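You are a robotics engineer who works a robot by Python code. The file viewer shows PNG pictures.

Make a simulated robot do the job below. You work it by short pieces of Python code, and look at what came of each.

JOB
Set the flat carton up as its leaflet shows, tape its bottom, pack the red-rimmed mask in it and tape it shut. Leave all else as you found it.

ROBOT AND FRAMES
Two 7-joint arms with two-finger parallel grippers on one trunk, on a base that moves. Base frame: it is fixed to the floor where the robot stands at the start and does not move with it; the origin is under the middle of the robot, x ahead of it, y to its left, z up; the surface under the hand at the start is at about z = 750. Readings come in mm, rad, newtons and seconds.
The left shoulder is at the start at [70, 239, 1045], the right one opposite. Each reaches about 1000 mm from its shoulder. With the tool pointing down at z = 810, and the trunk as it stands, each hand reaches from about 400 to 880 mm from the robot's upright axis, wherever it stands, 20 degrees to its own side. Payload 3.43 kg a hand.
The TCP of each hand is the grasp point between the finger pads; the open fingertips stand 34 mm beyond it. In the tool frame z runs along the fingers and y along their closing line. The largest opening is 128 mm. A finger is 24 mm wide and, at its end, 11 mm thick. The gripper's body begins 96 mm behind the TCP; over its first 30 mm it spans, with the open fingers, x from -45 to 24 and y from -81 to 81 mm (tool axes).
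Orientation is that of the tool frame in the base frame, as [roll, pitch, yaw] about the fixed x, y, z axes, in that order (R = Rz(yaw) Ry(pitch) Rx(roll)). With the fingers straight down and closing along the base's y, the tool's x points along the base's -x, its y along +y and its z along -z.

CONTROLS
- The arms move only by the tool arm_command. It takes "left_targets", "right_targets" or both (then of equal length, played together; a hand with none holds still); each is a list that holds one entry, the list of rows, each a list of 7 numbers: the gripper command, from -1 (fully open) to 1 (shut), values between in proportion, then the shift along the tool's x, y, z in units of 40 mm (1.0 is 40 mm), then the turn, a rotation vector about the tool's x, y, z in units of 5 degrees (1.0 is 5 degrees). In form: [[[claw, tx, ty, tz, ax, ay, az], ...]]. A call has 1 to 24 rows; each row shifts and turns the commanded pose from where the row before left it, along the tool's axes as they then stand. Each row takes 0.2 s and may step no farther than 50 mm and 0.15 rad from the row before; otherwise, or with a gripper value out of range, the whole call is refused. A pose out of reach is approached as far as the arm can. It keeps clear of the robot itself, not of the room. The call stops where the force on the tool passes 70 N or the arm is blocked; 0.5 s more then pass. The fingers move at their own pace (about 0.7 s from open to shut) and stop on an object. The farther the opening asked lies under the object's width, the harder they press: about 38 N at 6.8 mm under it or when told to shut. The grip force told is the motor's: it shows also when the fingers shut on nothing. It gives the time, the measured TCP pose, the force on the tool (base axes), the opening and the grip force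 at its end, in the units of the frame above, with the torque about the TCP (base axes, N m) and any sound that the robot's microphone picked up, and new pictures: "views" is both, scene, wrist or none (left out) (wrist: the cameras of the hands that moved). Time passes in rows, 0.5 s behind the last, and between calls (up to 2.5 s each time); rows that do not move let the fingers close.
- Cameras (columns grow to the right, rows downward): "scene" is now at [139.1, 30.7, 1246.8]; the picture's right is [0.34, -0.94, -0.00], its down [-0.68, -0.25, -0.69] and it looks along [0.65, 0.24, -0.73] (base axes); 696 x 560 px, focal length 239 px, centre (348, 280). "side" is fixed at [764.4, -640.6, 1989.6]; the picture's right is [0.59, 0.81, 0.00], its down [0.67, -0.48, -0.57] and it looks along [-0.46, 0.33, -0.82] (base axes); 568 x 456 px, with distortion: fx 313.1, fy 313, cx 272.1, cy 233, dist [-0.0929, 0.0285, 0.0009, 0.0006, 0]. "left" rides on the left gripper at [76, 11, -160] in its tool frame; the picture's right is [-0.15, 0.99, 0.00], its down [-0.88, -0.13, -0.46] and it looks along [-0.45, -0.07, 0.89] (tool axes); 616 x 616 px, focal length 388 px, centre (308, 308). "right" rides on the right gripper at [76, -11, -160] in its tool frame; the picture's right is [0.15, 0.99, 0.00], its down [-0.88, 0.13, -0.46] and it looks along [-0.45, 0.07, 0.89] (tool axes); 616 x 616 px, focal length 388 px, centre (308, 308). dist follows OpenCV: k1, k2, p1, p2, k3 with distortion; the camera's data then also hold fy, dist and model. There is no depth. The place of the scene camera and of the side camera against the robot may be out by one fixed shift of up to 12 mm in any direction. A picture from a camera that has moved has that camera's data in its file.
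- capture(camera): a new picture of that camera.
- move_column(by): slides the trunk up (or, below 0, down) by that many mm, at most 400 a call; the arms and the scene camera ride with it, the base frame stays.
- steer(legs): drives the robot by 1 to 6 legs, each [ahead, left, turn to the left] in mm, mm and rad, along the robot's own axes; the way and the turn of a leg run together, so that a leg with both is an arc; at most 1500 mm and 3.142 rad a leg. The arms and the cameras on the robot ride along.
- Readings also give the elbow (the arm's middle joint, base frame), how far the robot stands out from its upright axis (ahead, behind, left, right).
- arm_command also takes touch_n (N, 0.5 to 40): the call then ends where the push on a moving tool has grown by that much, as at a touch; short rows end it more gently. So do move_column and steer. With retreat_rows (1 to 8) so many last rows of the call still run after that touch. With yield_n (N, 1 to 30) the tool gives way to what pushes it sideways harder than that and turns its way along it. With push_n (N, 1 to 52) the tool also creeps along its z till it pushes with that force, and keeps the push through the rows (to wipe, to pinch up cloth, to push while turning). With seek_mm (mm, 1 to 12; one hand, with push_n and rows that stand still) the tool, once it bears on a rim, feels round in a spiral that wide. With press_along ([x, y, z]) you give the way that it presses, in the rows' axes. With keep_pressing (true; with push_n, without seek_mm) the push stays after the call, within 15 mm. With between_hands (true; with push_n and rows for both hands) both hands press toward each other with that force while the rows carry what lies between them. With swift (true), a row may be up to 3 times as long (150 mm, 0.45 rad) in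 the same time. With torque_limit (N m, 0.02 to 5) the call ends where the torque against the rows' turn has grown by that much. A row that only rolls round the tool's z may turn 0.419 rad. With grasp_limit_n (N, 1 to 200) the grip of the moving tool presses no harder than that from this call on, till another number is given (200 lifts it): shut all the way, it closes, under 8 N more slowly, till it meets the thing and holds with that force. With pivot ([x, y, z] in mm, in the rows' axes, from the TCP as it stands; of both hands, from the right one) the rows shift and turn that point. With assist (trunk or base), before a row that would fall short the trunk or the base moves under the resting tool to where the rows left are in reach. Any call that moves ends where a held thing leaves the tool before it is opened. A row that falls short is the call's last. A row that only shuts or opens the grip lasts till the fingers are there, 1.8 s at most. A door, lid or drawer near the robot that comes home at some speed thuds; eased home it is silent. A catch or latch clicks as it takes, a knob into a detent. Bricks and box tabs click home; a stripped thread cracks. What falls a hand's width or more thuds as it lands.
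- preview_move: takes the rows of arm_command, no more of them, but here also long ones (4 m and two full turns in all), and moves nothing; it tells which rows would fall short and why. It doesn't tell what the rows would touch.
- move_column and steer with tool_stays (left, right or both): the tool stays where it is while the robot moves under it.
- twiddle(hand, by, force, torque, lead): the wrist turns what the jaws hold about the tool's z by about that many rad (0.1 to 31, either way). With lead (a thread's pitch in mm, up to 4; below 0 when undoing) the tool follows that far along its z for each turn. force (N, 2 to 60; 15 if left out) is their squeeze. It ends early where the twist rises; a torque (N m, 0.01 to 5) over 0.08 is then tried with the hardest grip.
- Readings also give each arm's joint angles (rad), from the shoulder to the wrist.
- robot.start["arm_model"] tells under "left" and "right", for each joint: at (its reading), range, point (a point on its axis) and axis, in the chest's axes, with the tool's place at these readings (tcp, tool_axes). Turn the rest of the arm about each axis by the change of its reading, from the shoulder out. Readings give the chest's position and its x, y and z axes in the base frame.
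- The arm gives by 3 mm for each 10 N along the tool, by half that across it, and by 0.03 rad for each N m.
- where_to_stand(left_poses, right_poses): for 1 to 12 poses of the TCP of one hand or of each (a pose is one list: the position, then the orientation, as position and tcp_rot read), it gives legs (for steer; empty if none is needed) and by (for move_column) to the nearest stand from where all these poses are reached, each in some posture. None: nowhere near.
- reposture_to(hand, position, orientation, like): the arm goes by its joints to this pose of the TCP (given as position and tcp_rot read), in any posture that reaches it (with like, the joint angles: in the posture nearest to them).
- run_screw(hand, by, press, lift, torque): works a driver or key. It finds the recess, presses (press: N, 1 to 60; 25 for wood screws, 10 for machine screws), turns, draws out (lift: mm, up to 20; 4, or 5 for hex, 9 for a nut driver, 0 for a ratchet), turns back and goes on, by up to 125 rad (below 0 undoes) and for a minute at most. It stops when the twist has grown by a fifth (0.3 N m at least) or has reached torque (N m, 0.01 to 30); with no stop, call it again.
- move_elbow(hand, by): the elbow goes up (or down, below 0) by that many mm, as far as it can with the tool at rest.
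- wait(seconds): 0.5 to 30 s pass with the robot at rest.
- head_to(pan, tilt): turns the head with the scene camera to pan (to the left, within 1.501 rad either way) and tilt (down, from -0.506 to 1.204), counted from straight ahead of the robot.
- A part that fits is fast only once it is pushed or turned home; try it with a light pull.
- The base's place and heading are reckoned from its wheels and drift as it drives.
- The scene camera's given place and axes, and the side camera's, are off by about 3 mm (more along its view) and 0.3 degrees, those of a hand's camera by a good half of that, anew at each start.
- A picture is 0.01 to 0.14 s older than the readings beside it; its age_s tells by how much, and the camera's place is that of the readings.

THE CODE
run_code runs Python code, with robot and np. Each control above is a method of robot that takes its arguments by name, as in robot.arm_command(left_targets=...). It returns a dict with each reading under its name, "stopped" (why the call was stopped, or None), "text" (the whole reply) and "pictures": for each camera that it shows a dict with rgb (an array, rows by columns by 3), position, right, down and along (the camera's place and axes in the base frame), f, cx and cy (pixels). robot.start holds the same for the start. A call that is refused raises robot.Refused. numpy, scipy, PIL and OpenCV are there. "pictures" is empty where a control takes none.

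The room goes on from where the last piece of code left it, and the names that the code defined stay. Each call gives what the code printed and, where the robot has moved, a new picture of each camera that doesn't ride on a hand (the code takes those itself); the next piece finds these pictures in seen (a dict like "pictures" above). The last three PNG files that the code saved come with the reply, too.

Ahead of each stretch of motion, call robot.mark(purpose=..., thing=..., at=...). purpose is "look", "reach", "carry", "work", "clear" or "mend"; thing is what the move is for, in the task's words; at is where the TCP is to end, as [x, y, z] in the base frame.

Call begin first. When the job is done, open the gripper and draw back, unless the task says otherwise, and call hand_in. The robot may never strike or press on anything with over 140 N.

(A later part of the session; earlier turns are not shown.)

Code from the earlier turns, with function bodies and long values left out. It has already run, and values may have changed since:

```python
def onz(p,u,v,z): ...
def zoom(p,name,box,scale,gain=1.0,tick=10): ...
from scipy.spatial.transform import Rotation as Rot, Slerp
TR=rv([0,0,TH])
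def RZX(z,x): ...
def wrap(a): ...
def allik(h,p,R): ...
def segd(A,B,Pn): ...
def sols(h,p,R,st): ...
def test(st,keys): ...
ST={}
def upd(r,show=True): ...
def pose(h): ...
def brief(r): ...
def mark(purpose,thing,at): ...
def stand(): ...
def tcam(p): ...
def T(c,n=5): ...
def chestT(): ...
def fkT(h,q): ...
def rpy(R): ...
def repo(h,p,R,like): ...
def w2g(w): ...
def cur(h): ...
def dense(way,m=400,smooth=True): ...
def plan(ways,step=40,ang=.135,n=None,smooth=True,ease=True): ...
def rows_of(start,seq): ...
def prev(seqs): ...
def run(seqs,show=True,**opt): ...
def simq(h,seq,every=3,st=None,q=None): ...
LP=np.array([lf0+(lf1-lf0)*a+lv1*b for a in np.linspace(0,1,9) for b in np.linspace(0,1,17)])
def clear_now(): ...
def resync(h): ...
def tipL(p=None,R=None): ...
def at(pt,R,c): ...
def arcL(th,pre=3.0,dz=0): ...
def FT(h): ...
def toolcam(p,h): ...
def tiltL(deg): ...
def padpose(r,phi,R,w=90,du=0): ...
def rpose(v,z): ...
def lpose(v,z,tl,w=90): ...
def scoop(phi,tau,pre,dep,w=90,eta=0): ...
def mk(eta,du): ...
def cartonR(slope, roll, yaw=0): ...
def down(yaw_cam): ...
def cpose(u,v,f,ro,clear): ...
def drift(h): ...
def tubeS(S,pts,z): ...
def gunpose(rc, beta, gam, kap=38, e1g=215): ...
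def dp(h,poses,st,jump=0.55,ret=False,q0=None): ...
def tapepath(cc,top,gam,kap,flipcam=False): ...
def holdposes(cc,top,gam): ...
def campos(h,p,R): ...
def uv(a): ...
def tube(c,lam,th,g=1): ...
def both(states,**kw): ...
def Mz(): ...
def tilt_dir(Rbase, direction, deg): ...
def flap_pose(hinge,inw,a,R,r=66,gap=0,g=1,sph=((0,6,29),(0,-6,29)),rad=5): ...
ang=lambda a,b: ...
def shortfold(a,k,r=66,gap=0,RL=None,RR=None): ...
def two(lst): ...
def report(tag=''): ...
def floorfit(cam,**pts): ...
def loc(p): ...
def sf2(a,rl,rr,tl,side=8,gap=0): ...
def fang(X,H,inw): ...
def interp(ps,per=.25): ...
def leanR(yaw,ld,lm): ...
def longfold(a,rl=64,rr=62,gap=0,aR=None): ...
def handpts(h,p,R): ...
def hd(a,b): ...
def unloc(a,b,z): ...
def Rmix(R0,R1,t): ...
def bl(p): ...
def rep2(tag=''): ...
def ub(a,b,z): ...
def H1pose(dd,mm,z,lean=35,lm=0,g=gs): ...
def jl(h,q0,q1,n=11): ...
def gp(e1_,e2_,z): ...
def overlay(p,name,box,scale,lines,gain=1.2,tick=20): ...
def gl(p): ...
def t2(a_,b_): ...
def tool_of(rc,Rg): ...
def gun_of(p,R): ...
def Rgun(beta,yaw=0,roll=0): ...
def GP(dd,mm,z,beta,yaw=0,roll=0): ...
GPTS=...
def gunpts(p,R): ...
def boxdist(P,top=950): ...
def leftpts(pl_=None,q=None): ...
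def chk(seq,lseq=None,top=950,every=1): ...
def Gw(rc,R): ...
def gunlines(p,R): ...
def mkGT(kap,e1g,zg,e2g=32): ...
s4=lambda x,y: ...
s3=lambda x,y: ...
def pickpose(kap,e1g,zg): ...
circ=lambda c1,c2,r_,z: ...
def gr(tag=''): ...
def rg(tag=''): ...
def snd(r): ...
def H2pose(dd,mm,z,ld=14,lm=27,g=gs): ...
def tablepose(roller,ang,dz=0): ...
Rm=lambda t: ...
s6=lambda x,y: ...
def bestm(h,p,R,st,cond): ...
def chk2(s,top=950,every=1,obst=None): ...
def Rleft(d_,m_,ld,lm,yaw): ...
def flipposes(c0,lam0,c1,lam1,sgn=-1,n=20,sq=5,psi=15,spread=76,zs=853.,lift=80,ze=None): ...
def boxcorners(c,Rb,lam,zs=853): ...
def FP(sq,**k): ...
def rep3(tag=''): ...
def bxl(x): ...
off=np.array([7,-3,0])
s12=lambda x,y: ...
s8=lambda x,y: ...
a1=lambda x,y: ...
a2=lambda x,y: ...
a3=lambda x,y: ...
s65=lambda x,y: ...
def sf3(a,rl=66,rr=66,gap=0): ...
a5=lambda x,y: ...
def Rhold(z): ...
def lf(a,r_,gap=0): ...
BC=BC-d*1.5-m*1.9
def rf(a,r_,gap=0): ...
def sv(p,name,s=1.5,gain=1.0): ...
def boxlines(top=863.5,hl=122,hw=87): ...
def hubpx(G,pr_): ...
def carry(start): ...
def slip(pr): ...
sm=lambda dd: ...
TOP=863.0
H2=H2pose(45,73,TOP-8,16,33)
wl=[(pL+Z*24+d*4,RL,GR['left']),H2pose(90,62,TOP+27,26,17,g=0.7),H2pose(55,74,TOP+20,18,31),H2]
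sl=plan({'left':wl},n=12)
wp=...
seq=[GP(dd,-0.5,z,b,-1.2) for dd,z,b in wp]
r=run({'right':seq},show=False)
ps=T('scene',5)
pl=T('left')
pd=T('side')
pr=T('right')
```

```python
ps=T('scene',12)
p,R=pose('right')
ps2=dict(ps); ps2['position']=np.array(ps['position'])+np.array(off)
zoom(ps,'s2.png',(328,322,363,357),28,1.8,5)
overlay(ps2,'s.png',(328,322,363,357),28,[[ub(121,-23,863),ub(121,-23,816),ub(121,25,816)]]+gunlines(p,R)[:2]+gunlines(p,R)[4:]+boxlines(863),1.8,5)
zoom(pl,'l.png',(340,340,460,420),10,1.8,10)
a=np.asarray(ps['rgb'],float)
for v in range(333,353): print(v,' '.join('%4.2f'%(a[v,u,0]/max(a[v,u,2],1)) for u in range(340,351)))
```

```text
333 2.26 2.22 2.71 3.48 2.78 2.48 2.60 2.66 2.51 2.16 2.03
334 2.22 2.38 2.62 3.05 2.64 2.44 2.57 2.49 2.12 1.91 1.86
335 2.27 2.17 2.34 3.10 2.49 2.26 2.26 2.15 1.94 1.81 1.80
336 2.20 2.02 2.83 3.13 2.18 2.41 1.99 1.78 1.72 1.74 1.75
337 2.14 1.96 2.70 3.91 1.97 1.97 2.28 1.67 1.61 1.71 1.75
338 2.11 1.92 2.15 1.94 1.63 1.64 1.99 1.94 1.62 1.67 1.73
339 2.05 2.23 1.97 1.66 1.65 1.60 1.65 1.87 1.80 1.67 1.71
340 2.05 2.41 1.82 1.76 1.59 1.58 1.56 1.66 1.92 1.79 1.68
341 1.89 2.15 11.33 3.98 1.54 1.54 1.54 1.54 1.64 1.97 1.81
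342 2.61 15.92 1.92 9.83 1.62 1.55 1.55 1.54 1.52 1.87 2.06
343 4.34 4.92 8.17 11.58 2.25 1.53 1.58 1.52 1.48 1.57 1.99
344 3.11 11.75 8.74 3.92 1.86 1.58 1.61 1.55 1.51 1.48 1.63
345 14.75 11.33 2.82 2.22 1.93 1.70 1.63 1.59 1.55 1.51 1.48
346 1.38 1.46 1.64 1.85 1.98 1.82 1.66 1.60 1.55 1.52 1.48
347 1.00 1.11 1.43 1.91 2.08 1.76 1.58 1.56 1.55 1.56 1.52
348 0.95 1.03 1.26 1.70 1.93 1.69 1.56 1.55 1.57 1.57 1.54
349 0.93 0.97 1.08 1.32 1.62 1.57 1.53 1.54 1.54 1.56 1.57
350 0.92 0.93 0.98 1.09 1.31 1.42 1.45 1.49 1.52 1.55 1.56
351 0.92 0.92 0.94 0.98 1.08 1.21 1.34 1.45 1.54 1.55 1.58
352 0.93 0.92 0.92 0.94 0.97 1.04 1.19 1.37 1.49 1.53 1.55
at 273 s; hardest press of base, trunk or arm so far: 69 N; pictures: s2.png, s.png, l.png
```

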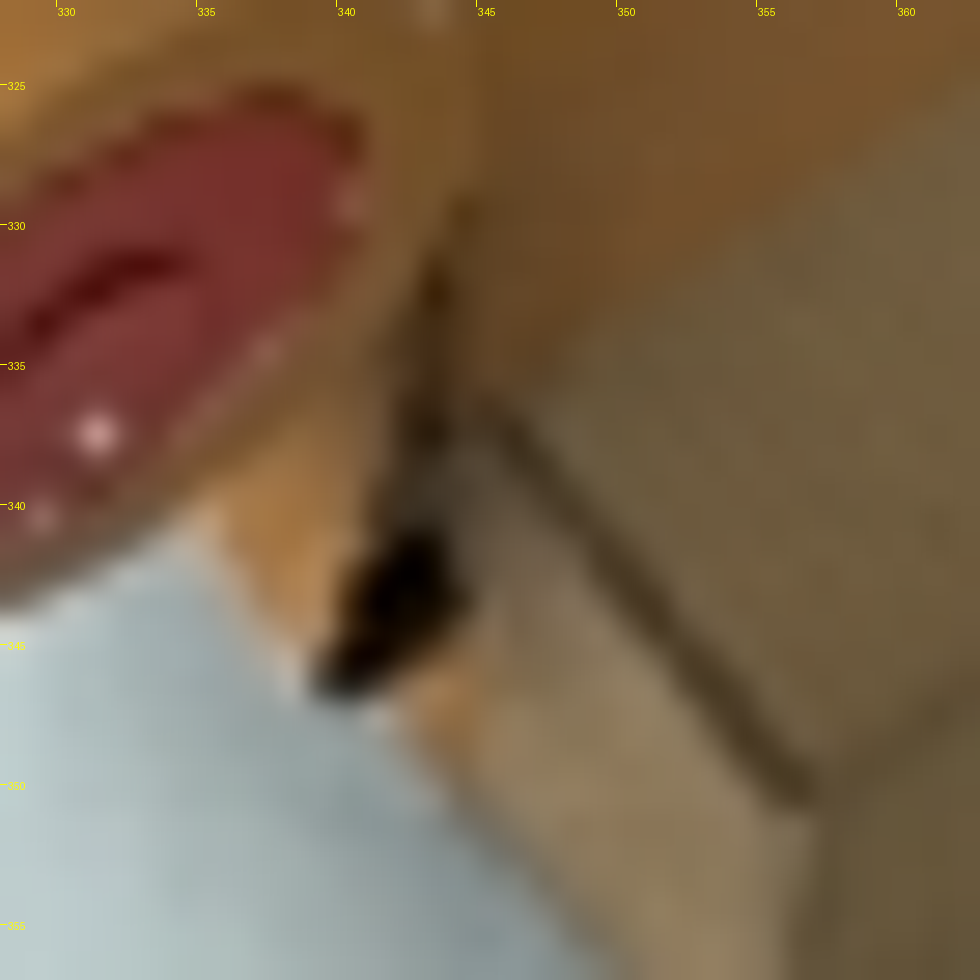

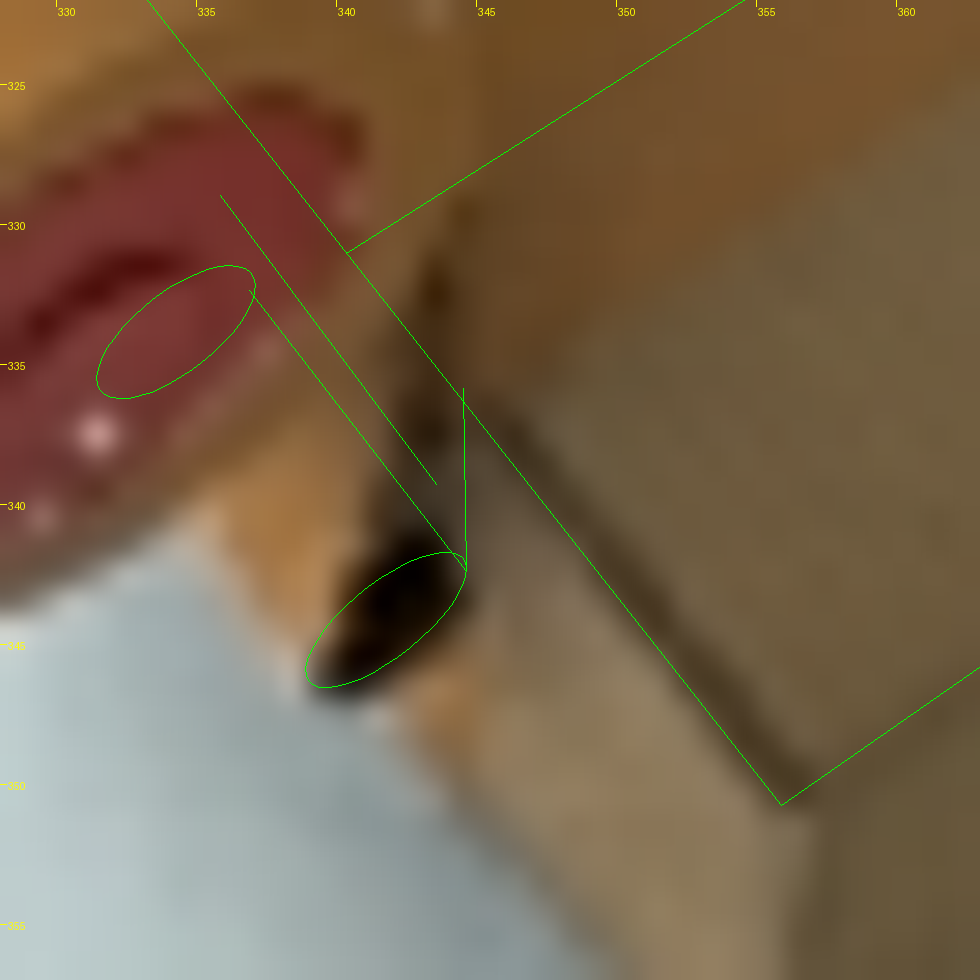

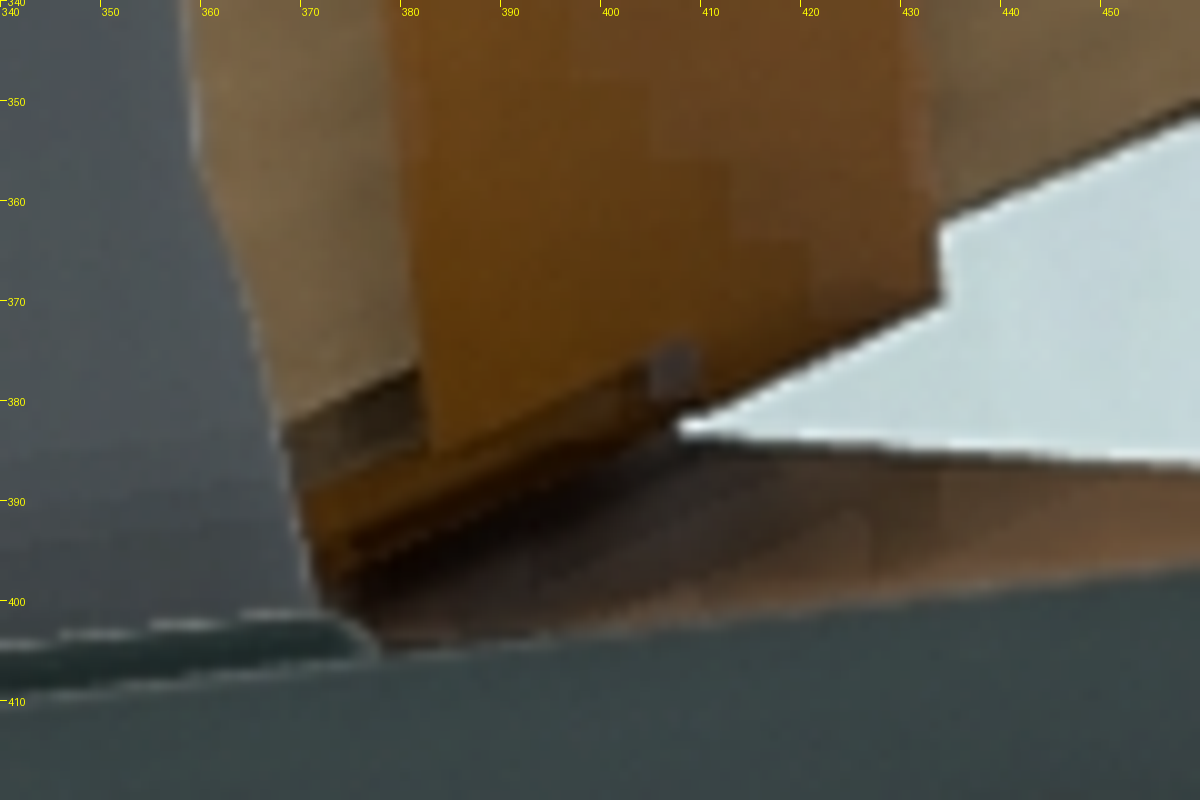

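```python
wp=[(123,818,41),(122,826,41),(122,837,41),(122,848,41),(122.5,856,41)]
seq=[GP(dd,-0.5,z,b,-1.2) for dd,z,b in wp]
mark('mend','tape on the top of the carton',GP(122,0,820,41)[0])
r=run({'right':seq},show=False); snd(r); rg('up wall')
ps=T('scene',8); zoom(ps,'s.png',(318,310,368,360),20,1.6,5)
```

```text
>> None heard: rip
up wall roller [129.7  -0.  852.6] beta 42.2 F(d,m,z) [ 3.7  0.4 -0.5] T(d,m,z) [-0.03, 0.76, 0.05] w 21.7 | left F [ 2.   0.3 16.5] [ 41.3  86.2 897.7] t 274.3
at 274 s; hardest press of base, trunk or arm so far: 69 N; pictures: scene, side, s.png
```

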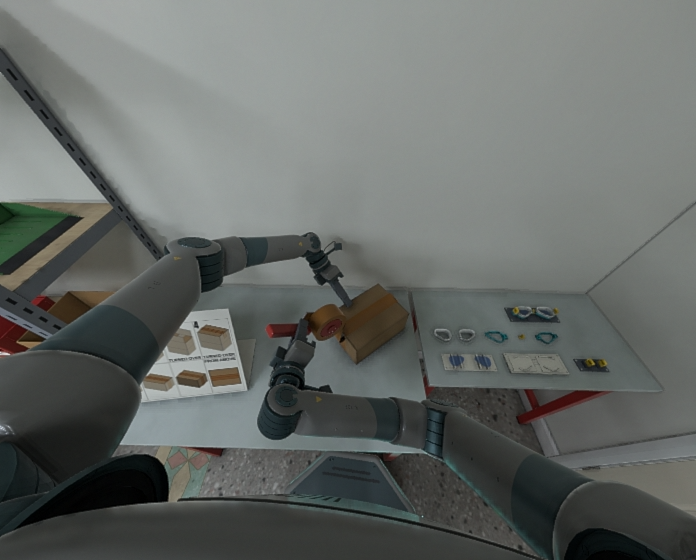

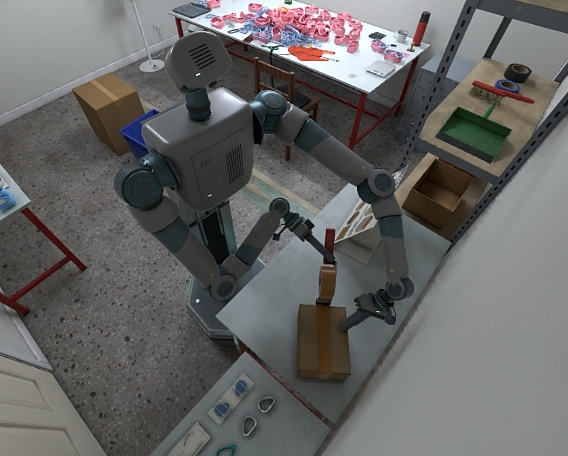

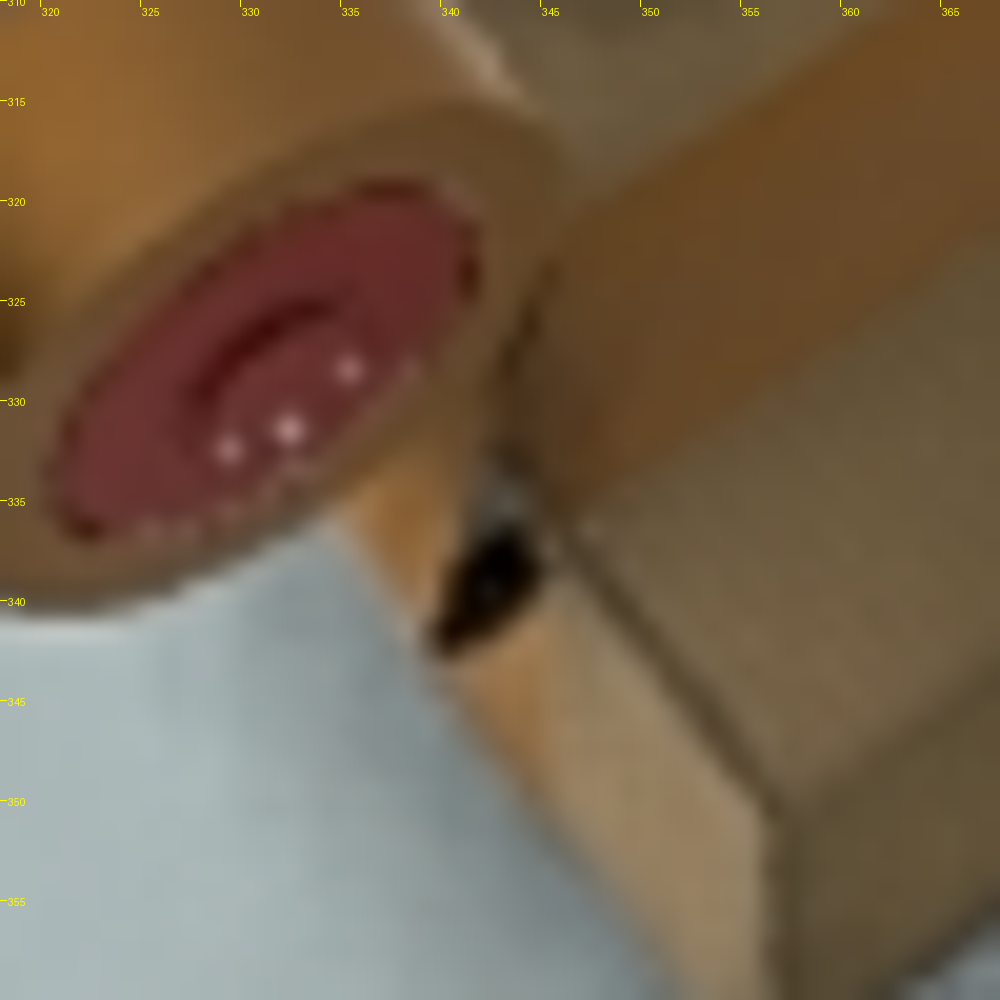

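```python
wp=[(122,859,41),(121.5,851,41),(121.5,841,42),(121,833,44),(121,831,47),(121,831,50),(121.5,831,54)]
seq=[GP(dd,-0.5,z,b,-1.2) for dd,z,b in wp]
mark('work','tape on the top of the carton',seq[-1][0])
r=run({'right':seq},show=False); snd(r); rg('cut')
```

```text
>> None heard: rip, snap
cut roller [132.    0.3 830. ] beta 55.6 F(d,m,z) [ 7.4 -0.8  1.2] T(d,m,z) [0.16, 1.05, 0.11] w 21.7 | left F [-0.5  0.4 18. ] [ 39.9  85.7 897.9] t 276.3
at 276 s; hardest press of base, trunk or arm so far: 69 N; pictures: scene, side
```

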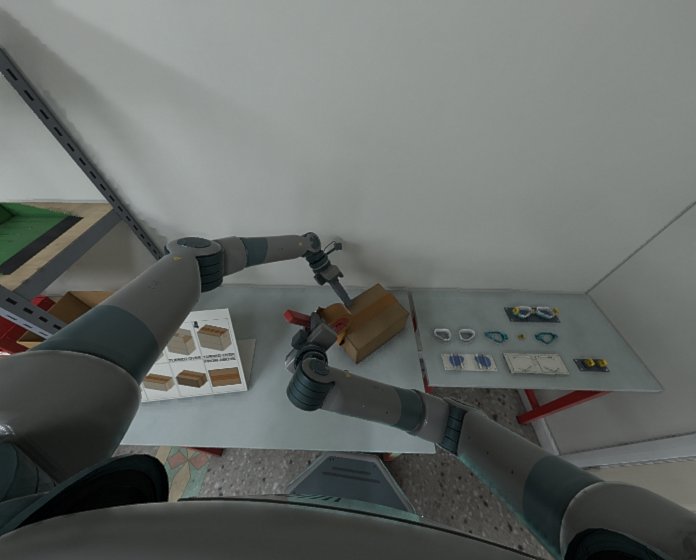

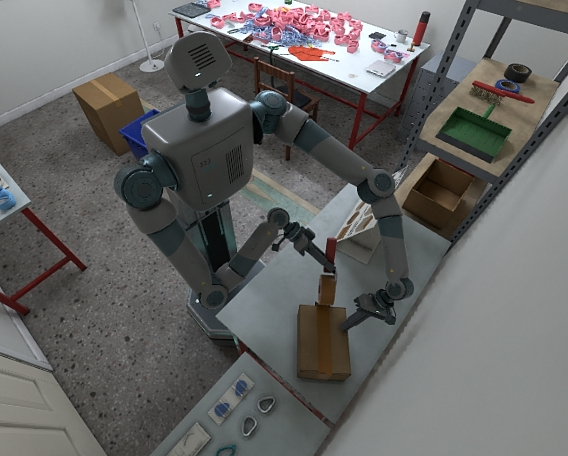

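```python
BC_old=BC.copy()
PT=tablepose((197,338.5),-80.5,0)
pT,RT,_=PT
p0,R0=cur('right')
w=[GP(143,-1,831,56,-1.2),GP(180,-10,828,64,-1.2)]
Rb=w[-1][1]
print('turn',np.degrees(Rot.from_matrix(RT@Rb.T).magnitude()), 'TCP now',p0,'w1',w[-1][0],'end',pT, gun_of(*w[-1][:2])[0])
def path(pts):
    return w+[Gw(rc,Rmix(Rb,RT,t)) for rc,t in pts]+[tablepose((193,338.5),-80.5,22),tablepose((197,338.5),-80.5,8)]
way=path([((225,345,824),.25),((190,345,818),.55),((184,342,812),.82)])
s=plan({'right':way},step=34,ang=.115)
chk(s['right'],top=864); prev(s); simq('right',s['right'],every=3)
print([round(np.linalg.norm(np.r_[gunpts(p,R),handpts('right',p,R)][:,None]-LP[None],axis=-1).min()) for p,R,g in s['right']])
print([np.round(p).tolist() for p,R,g in s['right']])
```

```text
turn 153.8965392659808 TCP now [ 251.5  352.7 1017. ] w1 [ 228.3  366.2 1027.2] end [197.1 130.7 789. ] [272.1 325.  828. ]
0 roller [301. 302. 831.] box gun 6 hand 161 | left 47 arm 114 | umax 345 zmin 819
1 roller [276. 321. 829.] box gun 34 hand 170 | left 61 arm 117 | umax 328 zmin 817
2 roller [261. 329. 825.] box gun 43 hand 168 | left 70 arm 113 | umax 319 zmin 812
3 roller [251. 333. 821.] box gun 37 hand 162 | left 75 arm 107 | umax 314 zmin 808
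4 roller [244. 336. 820.] box gun 32 hand 156 | left 78 arm 100 | umax 311 zmin 806
5 roller [239. 338. 820.] box gun 27 hand 149 | left 72 arm 95 | umax 310 zmin 805
6 roller [234. 341. 821.] box gun 22 hand 143 | left 67 arm 92 | umax 308 zmin 805
7 roller [227. 344. 823.] box gun 18 hand 139 | left 66 arm 94 | umax 314 zmin 806
8 roller [218. 347. 826.] box gun 17 hand 134 | left 72 arm 100 | umax 322 zmin 808
9 roller [210. 348. 826.] box gun 12 hand 125 | left 72 arm 106 | umax 330 zmin 807
10 roller [203. 348. 825.] box gun 6 hand 115 | left 67 arm 111 | umax 336 zmin 804
11 roller [198. 347. 823.] box gun 1 hand 102 | left 64 arm 118 | umax 344 zmin 801
12 roller [194. 346. 820.] box gun 13 hand 90 | left 69 arm 128 | umax 349 zmin 798
13 roller [192. 345. 818.] box gun 11 hand 78 | left 80 arm 139 | umax 353 zmin 795
14 roller [190. 345. 818.] box gun 1 hand 67 | left 90 arm 150 | umax 356 zmin 793
15 roller [189. 345. 818.] box gun 6 hand 56 | left 96 arm 163 | umax 357 zmin 793
16 roller [188. 345. 818.] box gun 14 hand 44 | left 93 arm 179 | umax 353 zmin 792
17 roller [186. 344. 817.] box gun 3 hand 30 | left 100 arm 199 | umax 348 zmin 791
18 roller [184. 343. 816.] box gun -7 hand 22 | left 117 arm 218 | umax 348 zmin 789
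19 roller [183. 342. 815.] box gun -12 hand 10 | left 133 arm 234 | umax 346 zmin 788
20 roller [183. 342. 813.] box gun -6 hand 22 | left 148 arm 251 | umax 343 zmin 786
21 roller [184. 342. 812.] box gun 3 hand 33 | left 163 arm 269 | umax 339 zmin 785
22 roller [183. 342. 813.] box gun 13 hand 46 | left 177 arm 290 | umax 330 zmin 786
23 roller [181. 340. 813.] box gun 24 hand 60 | left 186 arm 313 | umax 316 zmin 786
24 roller [183. 339. 810.] box gun 33 hand 66 | left 195 arm 336 | umax 303 zmin 783
25 roller [192. 338. 801.] box gun 34 hand 64 | left 200 arm 342 | umax 295 zmin 773
26 roller [197. 339. 786.] box gun 30 hand 53 | left 197 arm 350 | umax 299 zmin 758
rows 27 | every row is in reach
   0 [ 241.  364. 1020.] [0.45, -0.0, -1.36, 2.04, -0.45, -1.64, 0.29] m0.37 E [  10.   20. 1006.] W [  46.  325. 1146.] cl181 
   3 [ 236.  361. 1027.] [0.49, -0.02, -1.29, 2.08, -0.26, -1.75, 0.51] m0.25 E [  26.   28. 1015.] W [  62.  320. 1181.] cl190 
   6 [ 264.  338. 1027.] [0.54, -0.04, -1.16, 2.03, -0.07, -1.86, 0.74] m0.15 E [  51.   32. 1030.] W [ 116.  311. 1209.] cl205 
   9 [ 275.  306. 1019.] [0.58, -0.01, -1.05, 2.01, 0.14, -1.93, 0.99] m0.08 E [  65.   16. 1039.] W [ 160.  283. 1224.] cl214 
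   12 [281. 260. 989.] [0.56, 0.08, -0.93, 1.97, 0.35, -1.9, 1.21] m0.11 E [  59.  -24. 1036.] W [ 203.  229. 1209.] cl211 
   15 [282. 217. 953.] [0.52, 0.16, -0.81, 1.91, 0.54, -1.84, 1.39] m0.17 E [  42.  -61. 1029.] W [ 239.  168. 1181.] cl204 
   18 [265. 178. 913.] [0.43, 0.24, -0.69, 1.86, 0.71, -1.75, 1.54] m0.25 E [   8.  -95. 1017.] W [ 254.  103. 1136.] cl192 
   21 [239. 150. 869.] [0.33, 0.3, -0.58, 1.79, 0.86, -1.66, 1.66] m0.35 E [ -36. -118. 1004.] W [ 251.   44. 1080.] cl179 
   24 [199. 133. 832.] [0.19, 0.33, -0.47, 1.74, 1.0, -1.57, 1.77] m0.44 E [ -90. -130.  991.] W [ 223.   -6. 1022.] cl566 
   26 [197. 131. 797.] [0.17, 0.32, -0.46, 1.62, 1.05, -1.49, 1.75] m0.51 E [ -99. -125.  988.] W [222. -19. 978.] cl575 
[209, 206, 206, 210, 215, 223, 233, 242, 239, 237, 237, 237, 238, 237, 237, 235, 235, 236, 237, 238, 238, 238, 240, 242, 244, 244, 244]
[[241.0, 364.0, 1020.0], [229.0, 366.0, 1027.0], [230.0, 365.0, 1027.0], [236.0, 361.0, 1027.0], [245.0, 355.0, 1027.0], [255.0, 347.0, 1027.0], [264.0, 338.0, 1027.0], [269.0, 329.0, 1026.0], [272.0, 319.0, 1025.0], [275.0, 306.0, 1019.0], [277.0, 291.0, 1011.0], [279.0, 276.0, 1001.0], [281.0, 260.0, 989.0], [282.0, 244.0, 977.0], [282.0, 230.0, 965.0], [282.0, 217.0, 953.0], [278.0, 204.0, 941.0], [272.0, 190.0, 927.0], [265.0, 178.0, 913.0], [257.0, 167.0, 898.0], [248.0, 157.0, 884.0], [239.0, 150.0, 869.0], [227.0, 143.0, 858.0], [212.0, 137.0, 846.0], [199.0, 133.0, 832.0], [193.0, 131.0, 813.0], [197.0, 131.0, 797.0]]
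at 276 s; hardest press of base, trunk or arm so far: 69 N; pictures: scene, side
```

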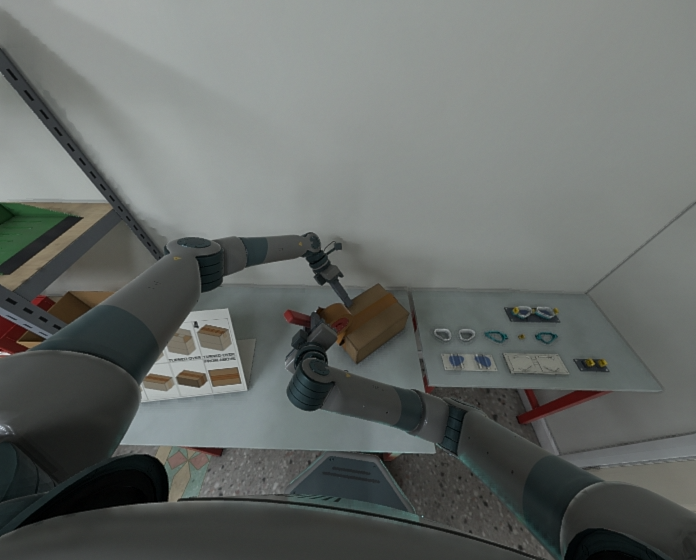

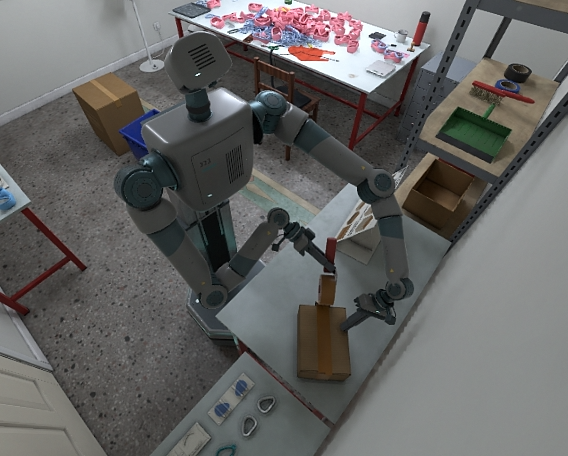

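```python
def path2(pts):
    return w+[(np.array(p,float),Rmix(Rb,RT,t),1.0) for p,t in pts]+[tablepose((191,338.5),-80.5,22),tablepose((197,338.5),-80.5,8)]
way=path2([((238,325,1022),.25),((228,222,968),.55),((198,152,876),.82)])
s=plan({'right':way},step=34,ang=.115)
chk(s['right'],top=864,every=2); prev(s); simq('right',s['right'],every=2)
```

```text
0 roller [301. 302. 831.] box gun 6 hand 161 | left 47 arm 114 | umax 345 zmin 819
2 roller [260. 329. 824.] box gun 43 hand 168 | left 71 arm 114 | umax 318 zmin 812
4 roller [232. 335. 819.] box gun 35 hand 158 | left 90 arm 110 | umax 299 zmin 805
6 roller [207. 339. 818.] box gun 28 hand 147 | left 94 arm 113 | umax 282 zmin 802
8 roller [183. 345. 821.] box gun 25 hand 135 | left 106 arm 126 | umax 288 zmin 803
10 roller [162. 345. 822.] box gun 30 hand 117 | left 103 arm 142 | umax 295 zmin 802
12 roller [146. 342. 822.] box gun 40 hand 95 | left 108 arm 162 | umax 301 zmin 800
14 roller [137. 341. 824.] box gun 46 hand 78 | left 133 arm 187 | umax 303 zmin 800
16 roller [131. 343. 825.] box gun 38 hand 60 | left 136 arm 216 | umax 297 zmin 800
18 roller [129. 343. 822.] box gun 20 hand 47 | left 158 arm 254 | umax 294 zmin 796
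20 roller [135. 343. 817.] box gun 35 hand 59 | left 178 arm 282 | umax 296 zmin 791
22 roller [152. 342. 815.] box gun 40 hand 70 | left 200 arm 308 | umax 298 zmin 789
24 roller [176. 339. 811.] box gun 40 hand 72 | left 200 arm 340 | umax 296 zmin 783
26 roller [197. 339. 786.] box gun 30 hand 53 | left 197 arm 350 | umax 299 zmin 758
rows 27 | every row is in reach
   0 [ 241.  364. 1020.] [0.45, -0.0, -1.36, 2.04, -0.45, -1.64, 0.29] m0.37 E [  10.   20. 1006.] W [  46.  325. 1146.] cl181 
   2 [ 229.  365. 1027.] [0.47, -0.01, -1.33, 2.09, -0.32, -1.71, 0.44] m0.30 E [  18.   22. 1010.] W [  48.  318. 1171.] cl185 
   4 [ 233.  354. 1026.] [0.5, -0.03, -1.28, 2.09, -0.22, -1.81, 0.6] m0.19 E [  30.   30. 1017.] W [  66.  319. 1190.] cl192 
   6 [ 237.  336. 1024.] [0.52, -0.03, -1.21, 2.09, -0.09, -1.9, 0.77] m0.11 E [  41.   28. 1024.] W [  89.  309. 1206.] cl199 
   8 [ 238.  316. 1020.] [0.54, -0.01, -1.14, 2.09, 0.04, -1.96, 0.95] m0.05 E [  49.   20. 1028.] W [ 111.  293. 1218.] cl203 
   9 [ 237.  303. 1015.] [0.54, 0.01, -1.1, 2.1, 0.11, -1.98, 1.04] m0.03 E [  50.   10. 1029.] W [ 122.  279. 1220.] cl204 
   10 [ 236.  288. 1008.] [0.54, 0.04, -1.06, 2.1, 0.19, -1.98, 1.12] m0.03 E [  49.   -3. 1028.] W [ 133.  263. 1219.] cl203 
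   11 [ 235.  272. 1000.] [0.53, 0.07, -1.02, 2.11, 0.26, -1.98, 1.2] m0.03 E [  45.  -17. 1026.] W [ 144.  244. 1216.] cl201 
   12 [233. 255. 991.] [0.51, 0.1, -0.98, 2.11, 0.33, -1.97, 1.28] m0.04 E [  40.  -33. 1024.] W [ 155.  224. 1211.] cl199 
   14 [229. 226. 971.] [0.48, 0.17, -0.89, 2.1, 0.47, -1.93, 1.41] m0.08 E [  25.  -61. 1019.] W [ 175.  184. 1197.] cl194 
   16 [222. 201. 948.] [0.43, 0.23, -0.8, 2.07, 0.59, -1.87, 1.53] m0.13 E [   4.  -87. 1013.] W [ 191.  144. 1175.] cl188 
   18 [210. 177. 919.] [0.35, 0.28, -0.71, 2.03, 0.7, -1.8, 1.62] m0.21 E [ -26. -109. 1005.] W [ 200.  102. 1142.] cl180 
   20 [200. 158. 887.] [0.28, 0.32, -0.62, 1.96, 0.8, -1.71, 1.68] m0.29 E [ -56. -124.  999.] W [ 206.   63. 1103.] cl174 
   22 [195. 144. 860.] [0.22, 0.34, -0.54, 1.87, 0.9, -1.64, 1.73] m0.37 E [ -79. -130.  994.] W [ 212.   27. 1064.] cl541 
   24 [192. 133. 833.] [0.17, 0.34, -0.47, 1.76, 1.0, -1.57, 1.78] m0.44 E [ -97. -132.  990.] W [ 215.   -6. 1022.] cl567 
   26 [197. 131. 797.] [0.17, 0.32, -0.46, 1.62, 1.05, -1.49, 1.75] m0.51 E [ -99. -125.  988.] W [222. -19. 978.] cl575
at 276 s; hardest press of base, trunk or arm so far: 69 N; pictures: scene, side
```

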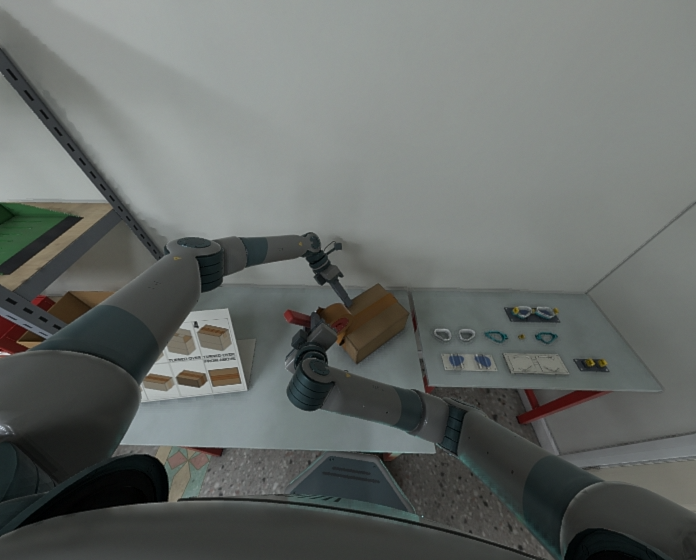

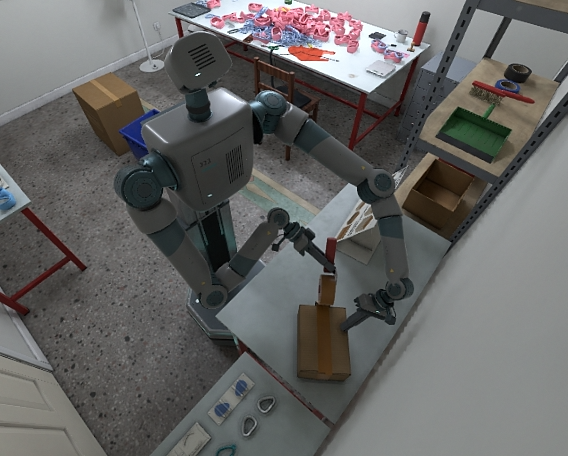

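```python
print(GPTS.min(0),GPTS.max(0),len(GPTS))
from scipy.spatial import ConvexHull, Delaunay
GP0=GPTS.copy()
def hullpts(P,st=6):
    D=Delaunay(P); lo,hi=P.min(0),P.max(0)
    G=np.stack(np.meshgrid(*[np.linspace(a,b,int((b-a)/st)+2) for a,b in zip(lo,hi)],indexing='ij'),-1).reshape(-1,3)
    return G[D.find_simplex(G,tol=1e-6)>=0]
GD=np.r_[hullpts(GP0[GP0[:,0]<185],8),hullpts(np.array([(a,b,c) for a in(160,296) for b in(20,46) for c in(-17,28)],float),6)]
def gd(p,R): o,Rg=gun_of(p,R); return boxdist(o+GD@Rg.T,864)
way=path2([((236,325,1010),.25),((220,222,958),.55),((186,152,874),.82)])
s=plan({'right':way},step=34,ang=.115)
print([round(gd(p,R)) for p,R,g in s['right']]); print([round(gunpts(p,R)[:,2].min()) for p,R,g in s['right']])
prev(s); simq('right',s['right'],every=3)
```

```text
[-12. -12. -25.] [296. 112.  28.] 120
[3, 28, 33, 32, 31, 29, 26, 23, 20, 22, 30, 39, 39, 40, 41, 39, 34, 29, 33, 41, 48, 51, 51, 50, 45, 36, 30]
[819, 817, 812, 806, 801, 796, 793, 790, 789, 788, 787, 787, 788, 788, 790, 791, 791, 791, 790, 789, 788, 787, 788, 787, 783, 773, 758]
rows 27 | every row is in reach
   0 [ 241.  364. 1020.] [0.45, -0.0, -1.36, 2.04, -0.45, -1.64, 0.29] m0.37 E [  10.   20. 1006.] W [  46.  325. 1146.] cl181 
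   3 [ 230.  361. 1025.] [0.48, -0.02, -1.31, 2.09, -0.27, -1.76, 0.52] m0.25 E [  24.   27. 1013.] W [  56.  320. 1179.] cl188 
   6 [ 235.  336. 1015.] [0.51, -0.02, -1.22, 2.08, -0.1, -1.88, 0.78] m0.13 E [  37.   25. 1021.] W [  87.  309. 1197.] cl196 
   9 [ 234.  303. 1000.] [0.52, 0.02, -1.12, 2.08, 0.1, -1.94, 1.04] m0.07 E [  42.    5. 1024.] W [ 120.  279. 1205.] cl199 
   12 [227. 256. 979.] [0.49, 0.11, -0.99, 2.11, 0.31, -1.94, 1.28] m0.06 E [  31.  -36. 1019.] W [ 149.  224. 1199.] cl194 
   15 [217. 213. 951.] [0.43, 0.21, -0.86, 2.09, 0.51, -1.89, 1.48] m0.12 E [   7.  -77. 1012.] W [ 175.  165. 1178.] cl187 
   18 [197. 177. 913.] [0.33, 0.29, -0.72, 2.05, 0.68, -1.79, 1.63] m0.22 E [ -37. -112. 1002.] W [ 186.  102. 1137.] cl177 
   21 [186. 150. 871.] [0.22, 0.34, -0.58, 1.94, 0.84, -1.67, 1.72] m0.33 E [ -78. -130.  994.] W [ 198.   45. 1081.] cl528 
   24 [189. 133. 832.] [0.17, 0.34, -0.47, 1.77, 1.0, -1.57, 1.78] m0.44 E [-100. -132.  990.] W [ 212.   -6. 1022.] cl567 
   26 [197. 131. 797.] [0.17, 0.32, -0.46, 1.62, 1.05, -1.49, 1.75] m0.51 E [ -99. -125.  988.] W [222. -19. 978.] cl575
at 276 s; hardest press of base, trunk or arm so far: 69 N; pictures: scene, side
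```

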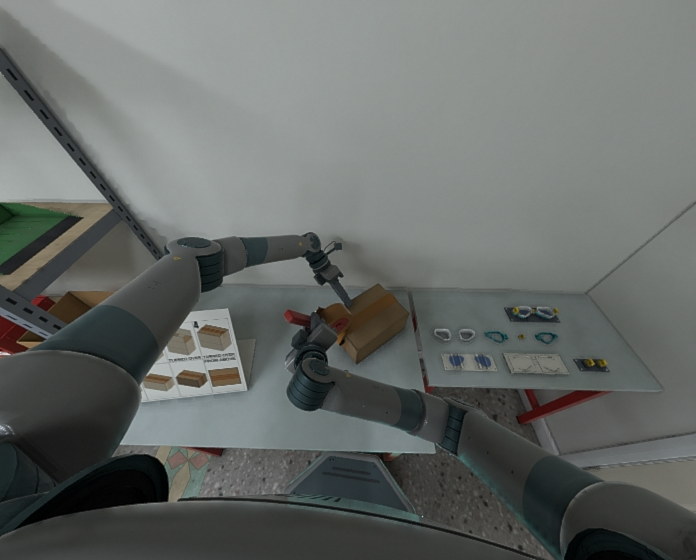

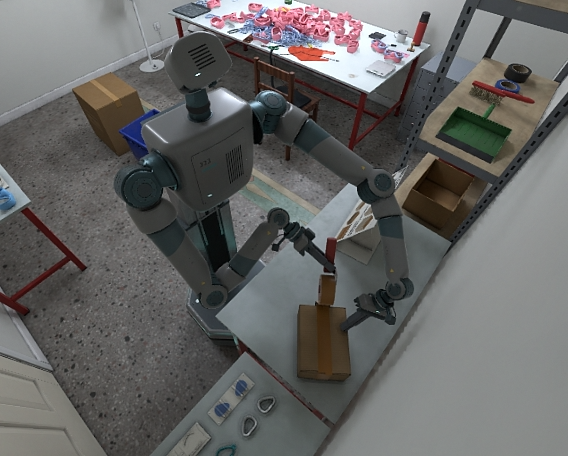

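```python
mark('carry','tape gun',pT)
r=run(s,show=False); snd(r); rg('above table')
ps=T('scene',10); pd=T('side',8); pl=T('left'); pr=T('right')
zoom(ps,'s.png',(300,270,420,385),9,1.5,10); zoom(pd,'d.png',(270,270,380,395),8,1.5,10); sv(pr,'r.png',1.5,1.2)
```

```text
above table roller [236.1 -61.  783.1] beta 179.5 F(d,m,z) [-0.5 -0.3  0.8] T(d,m,z) [0.0, -0.01, 0.01] w 21.7 | left F [ 1.3  1.4 18. ] [ 39.7  85.7 897.9] t 283.5
at 283 s; hardest press of base, trunk or arm so far: 69 N; pictures: scene, side, s.png, d.png, r.png
```

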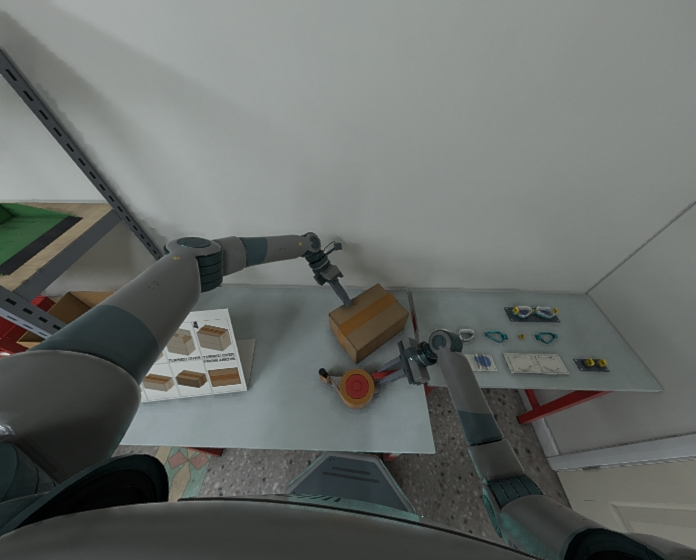

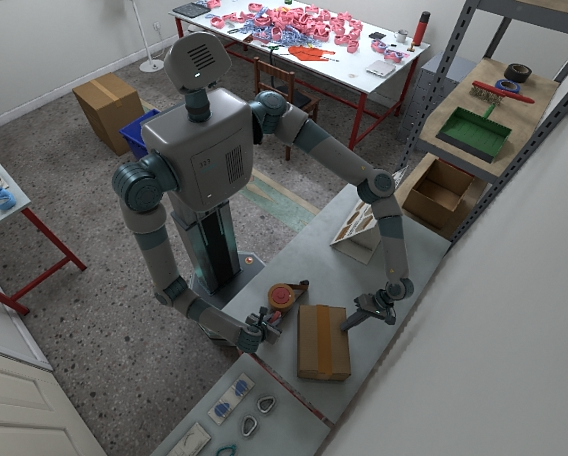

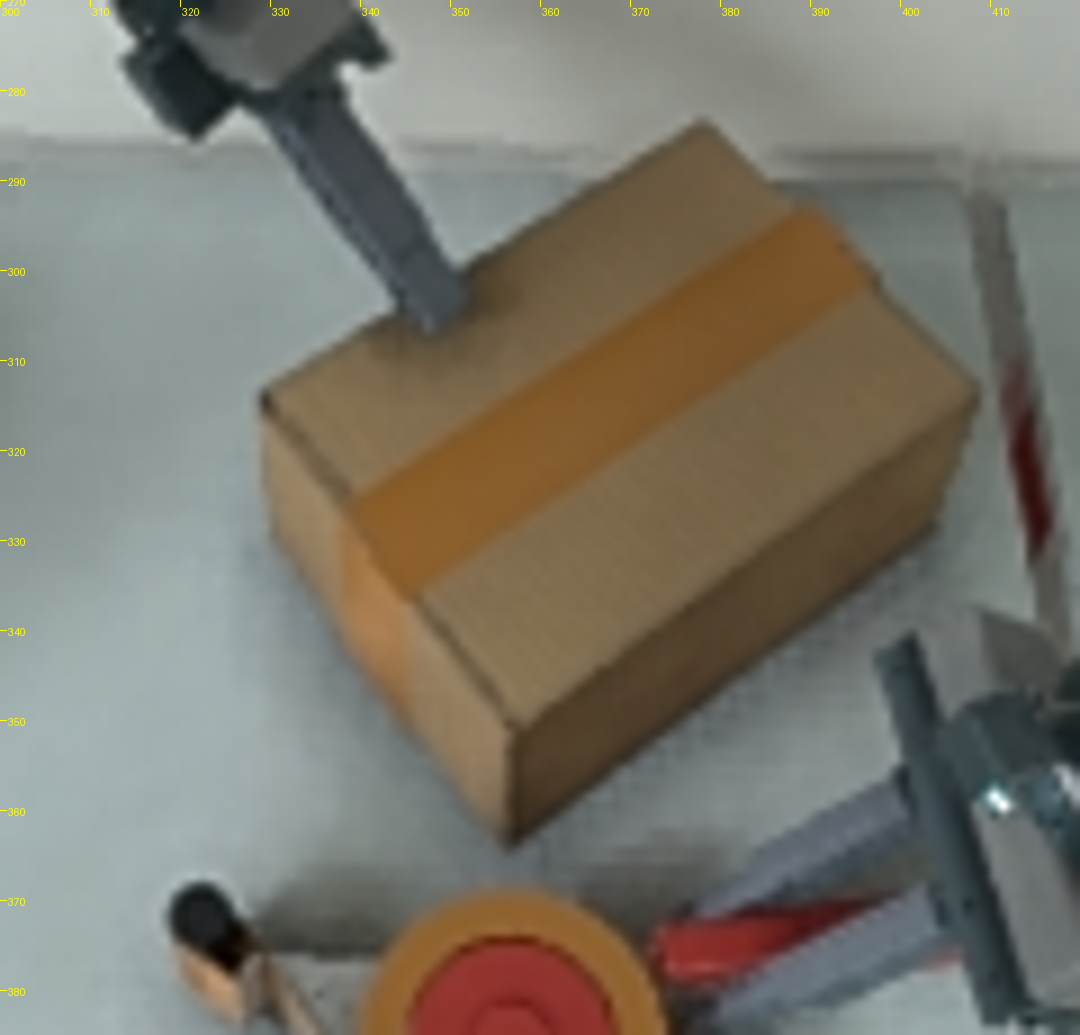

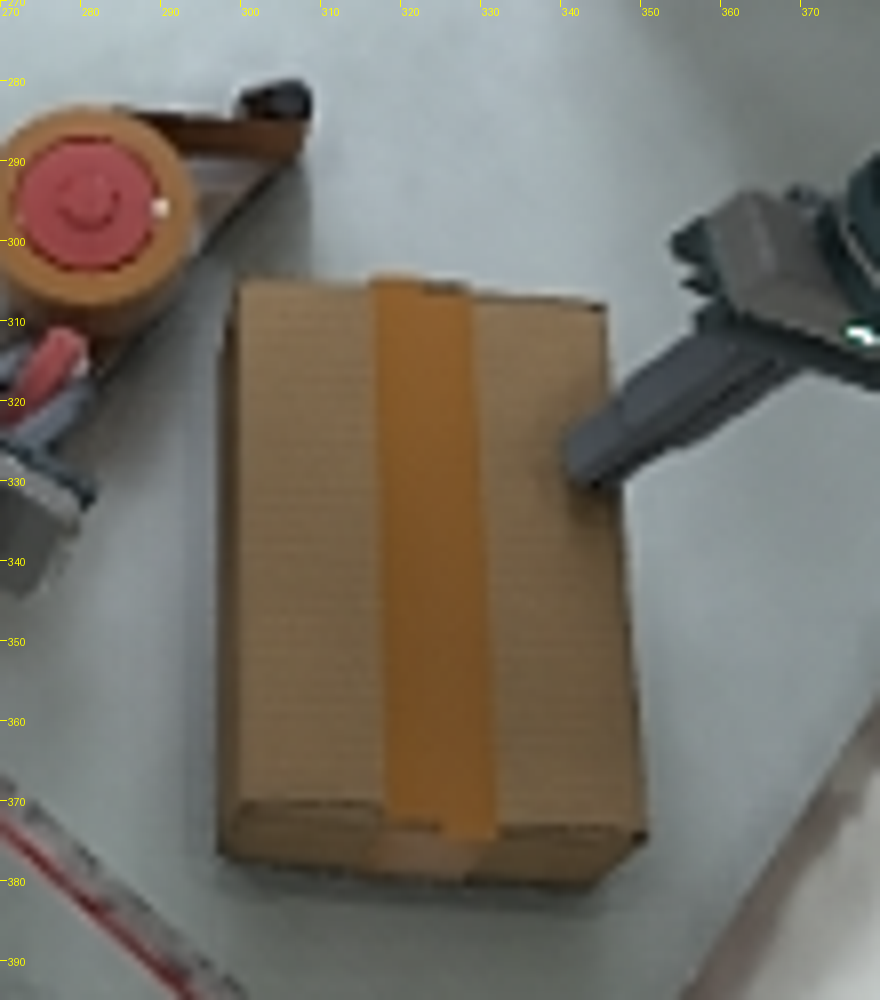

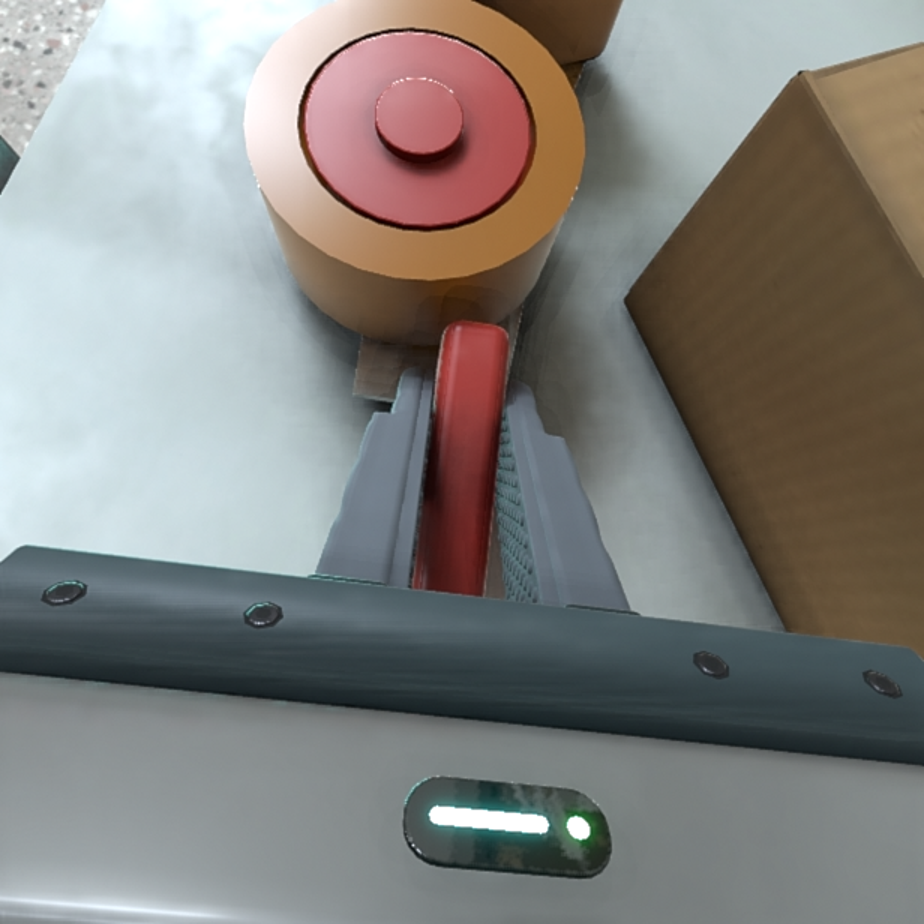

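```python
r=run({'right':[tablepose((197,338.5),-80.5,3),tablepose((197,338.5),-80.5,0.3)]},show=False); snd(r)
print(pose('right')[0],FT('right'),np.round(np.array(ST['right_torque'])@TR,2))
```

```text
[196.7 132.2 789.8] [-0.3  1.1 -4.3] [-0.3 -0.1  0. ]
at 284 s; hardest press of base, trunk or arm so far: 69 N; pictures: scene, side
```

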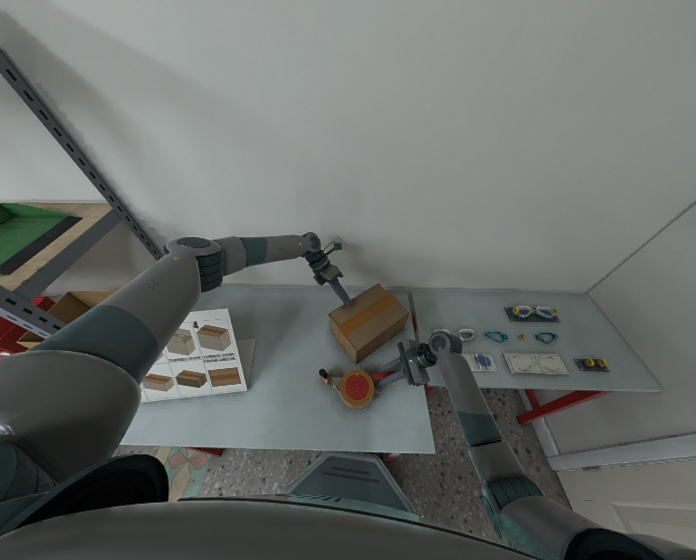

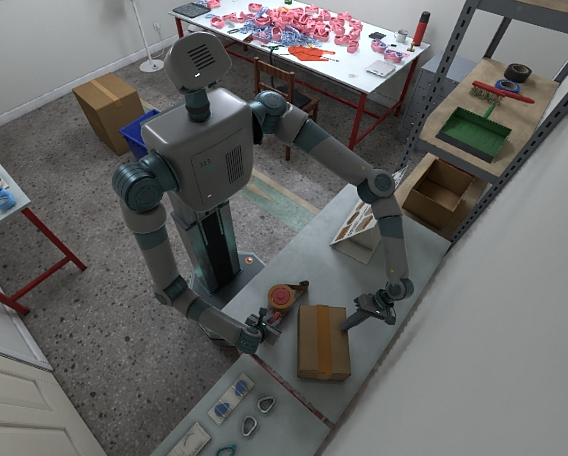

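```python
P2=tablepose((197,338.5),-80.5,-1.8)
r=run({'right':[P2]},show=False); snd(r)
F=FT('right'); print(pose('right')[0],F,np.round(np.array(ST['right_torque'])@TR,2))
if F[2]>-3.6:
    mark('clear','tape gun',P2[0])
    r=run({'right':[(P2[0],P2[1],w2g(50))]},show=False); snd(r); print(pose('right')[0],FT('right'),ST['right_gripper_width'])
pr=T('right'); slip(pr)
```

```text
[197.2 132.1 788.4] [ 0.4  0.4 -1.8] [-0.3  0.   0. ]
[196.6 131.  787.7] [ 0.  -0.7  0.2] 49.8
at 286 s; hardest press of base, trunk or arm so far: 69 N; pictures: scene, side, slip.png
```

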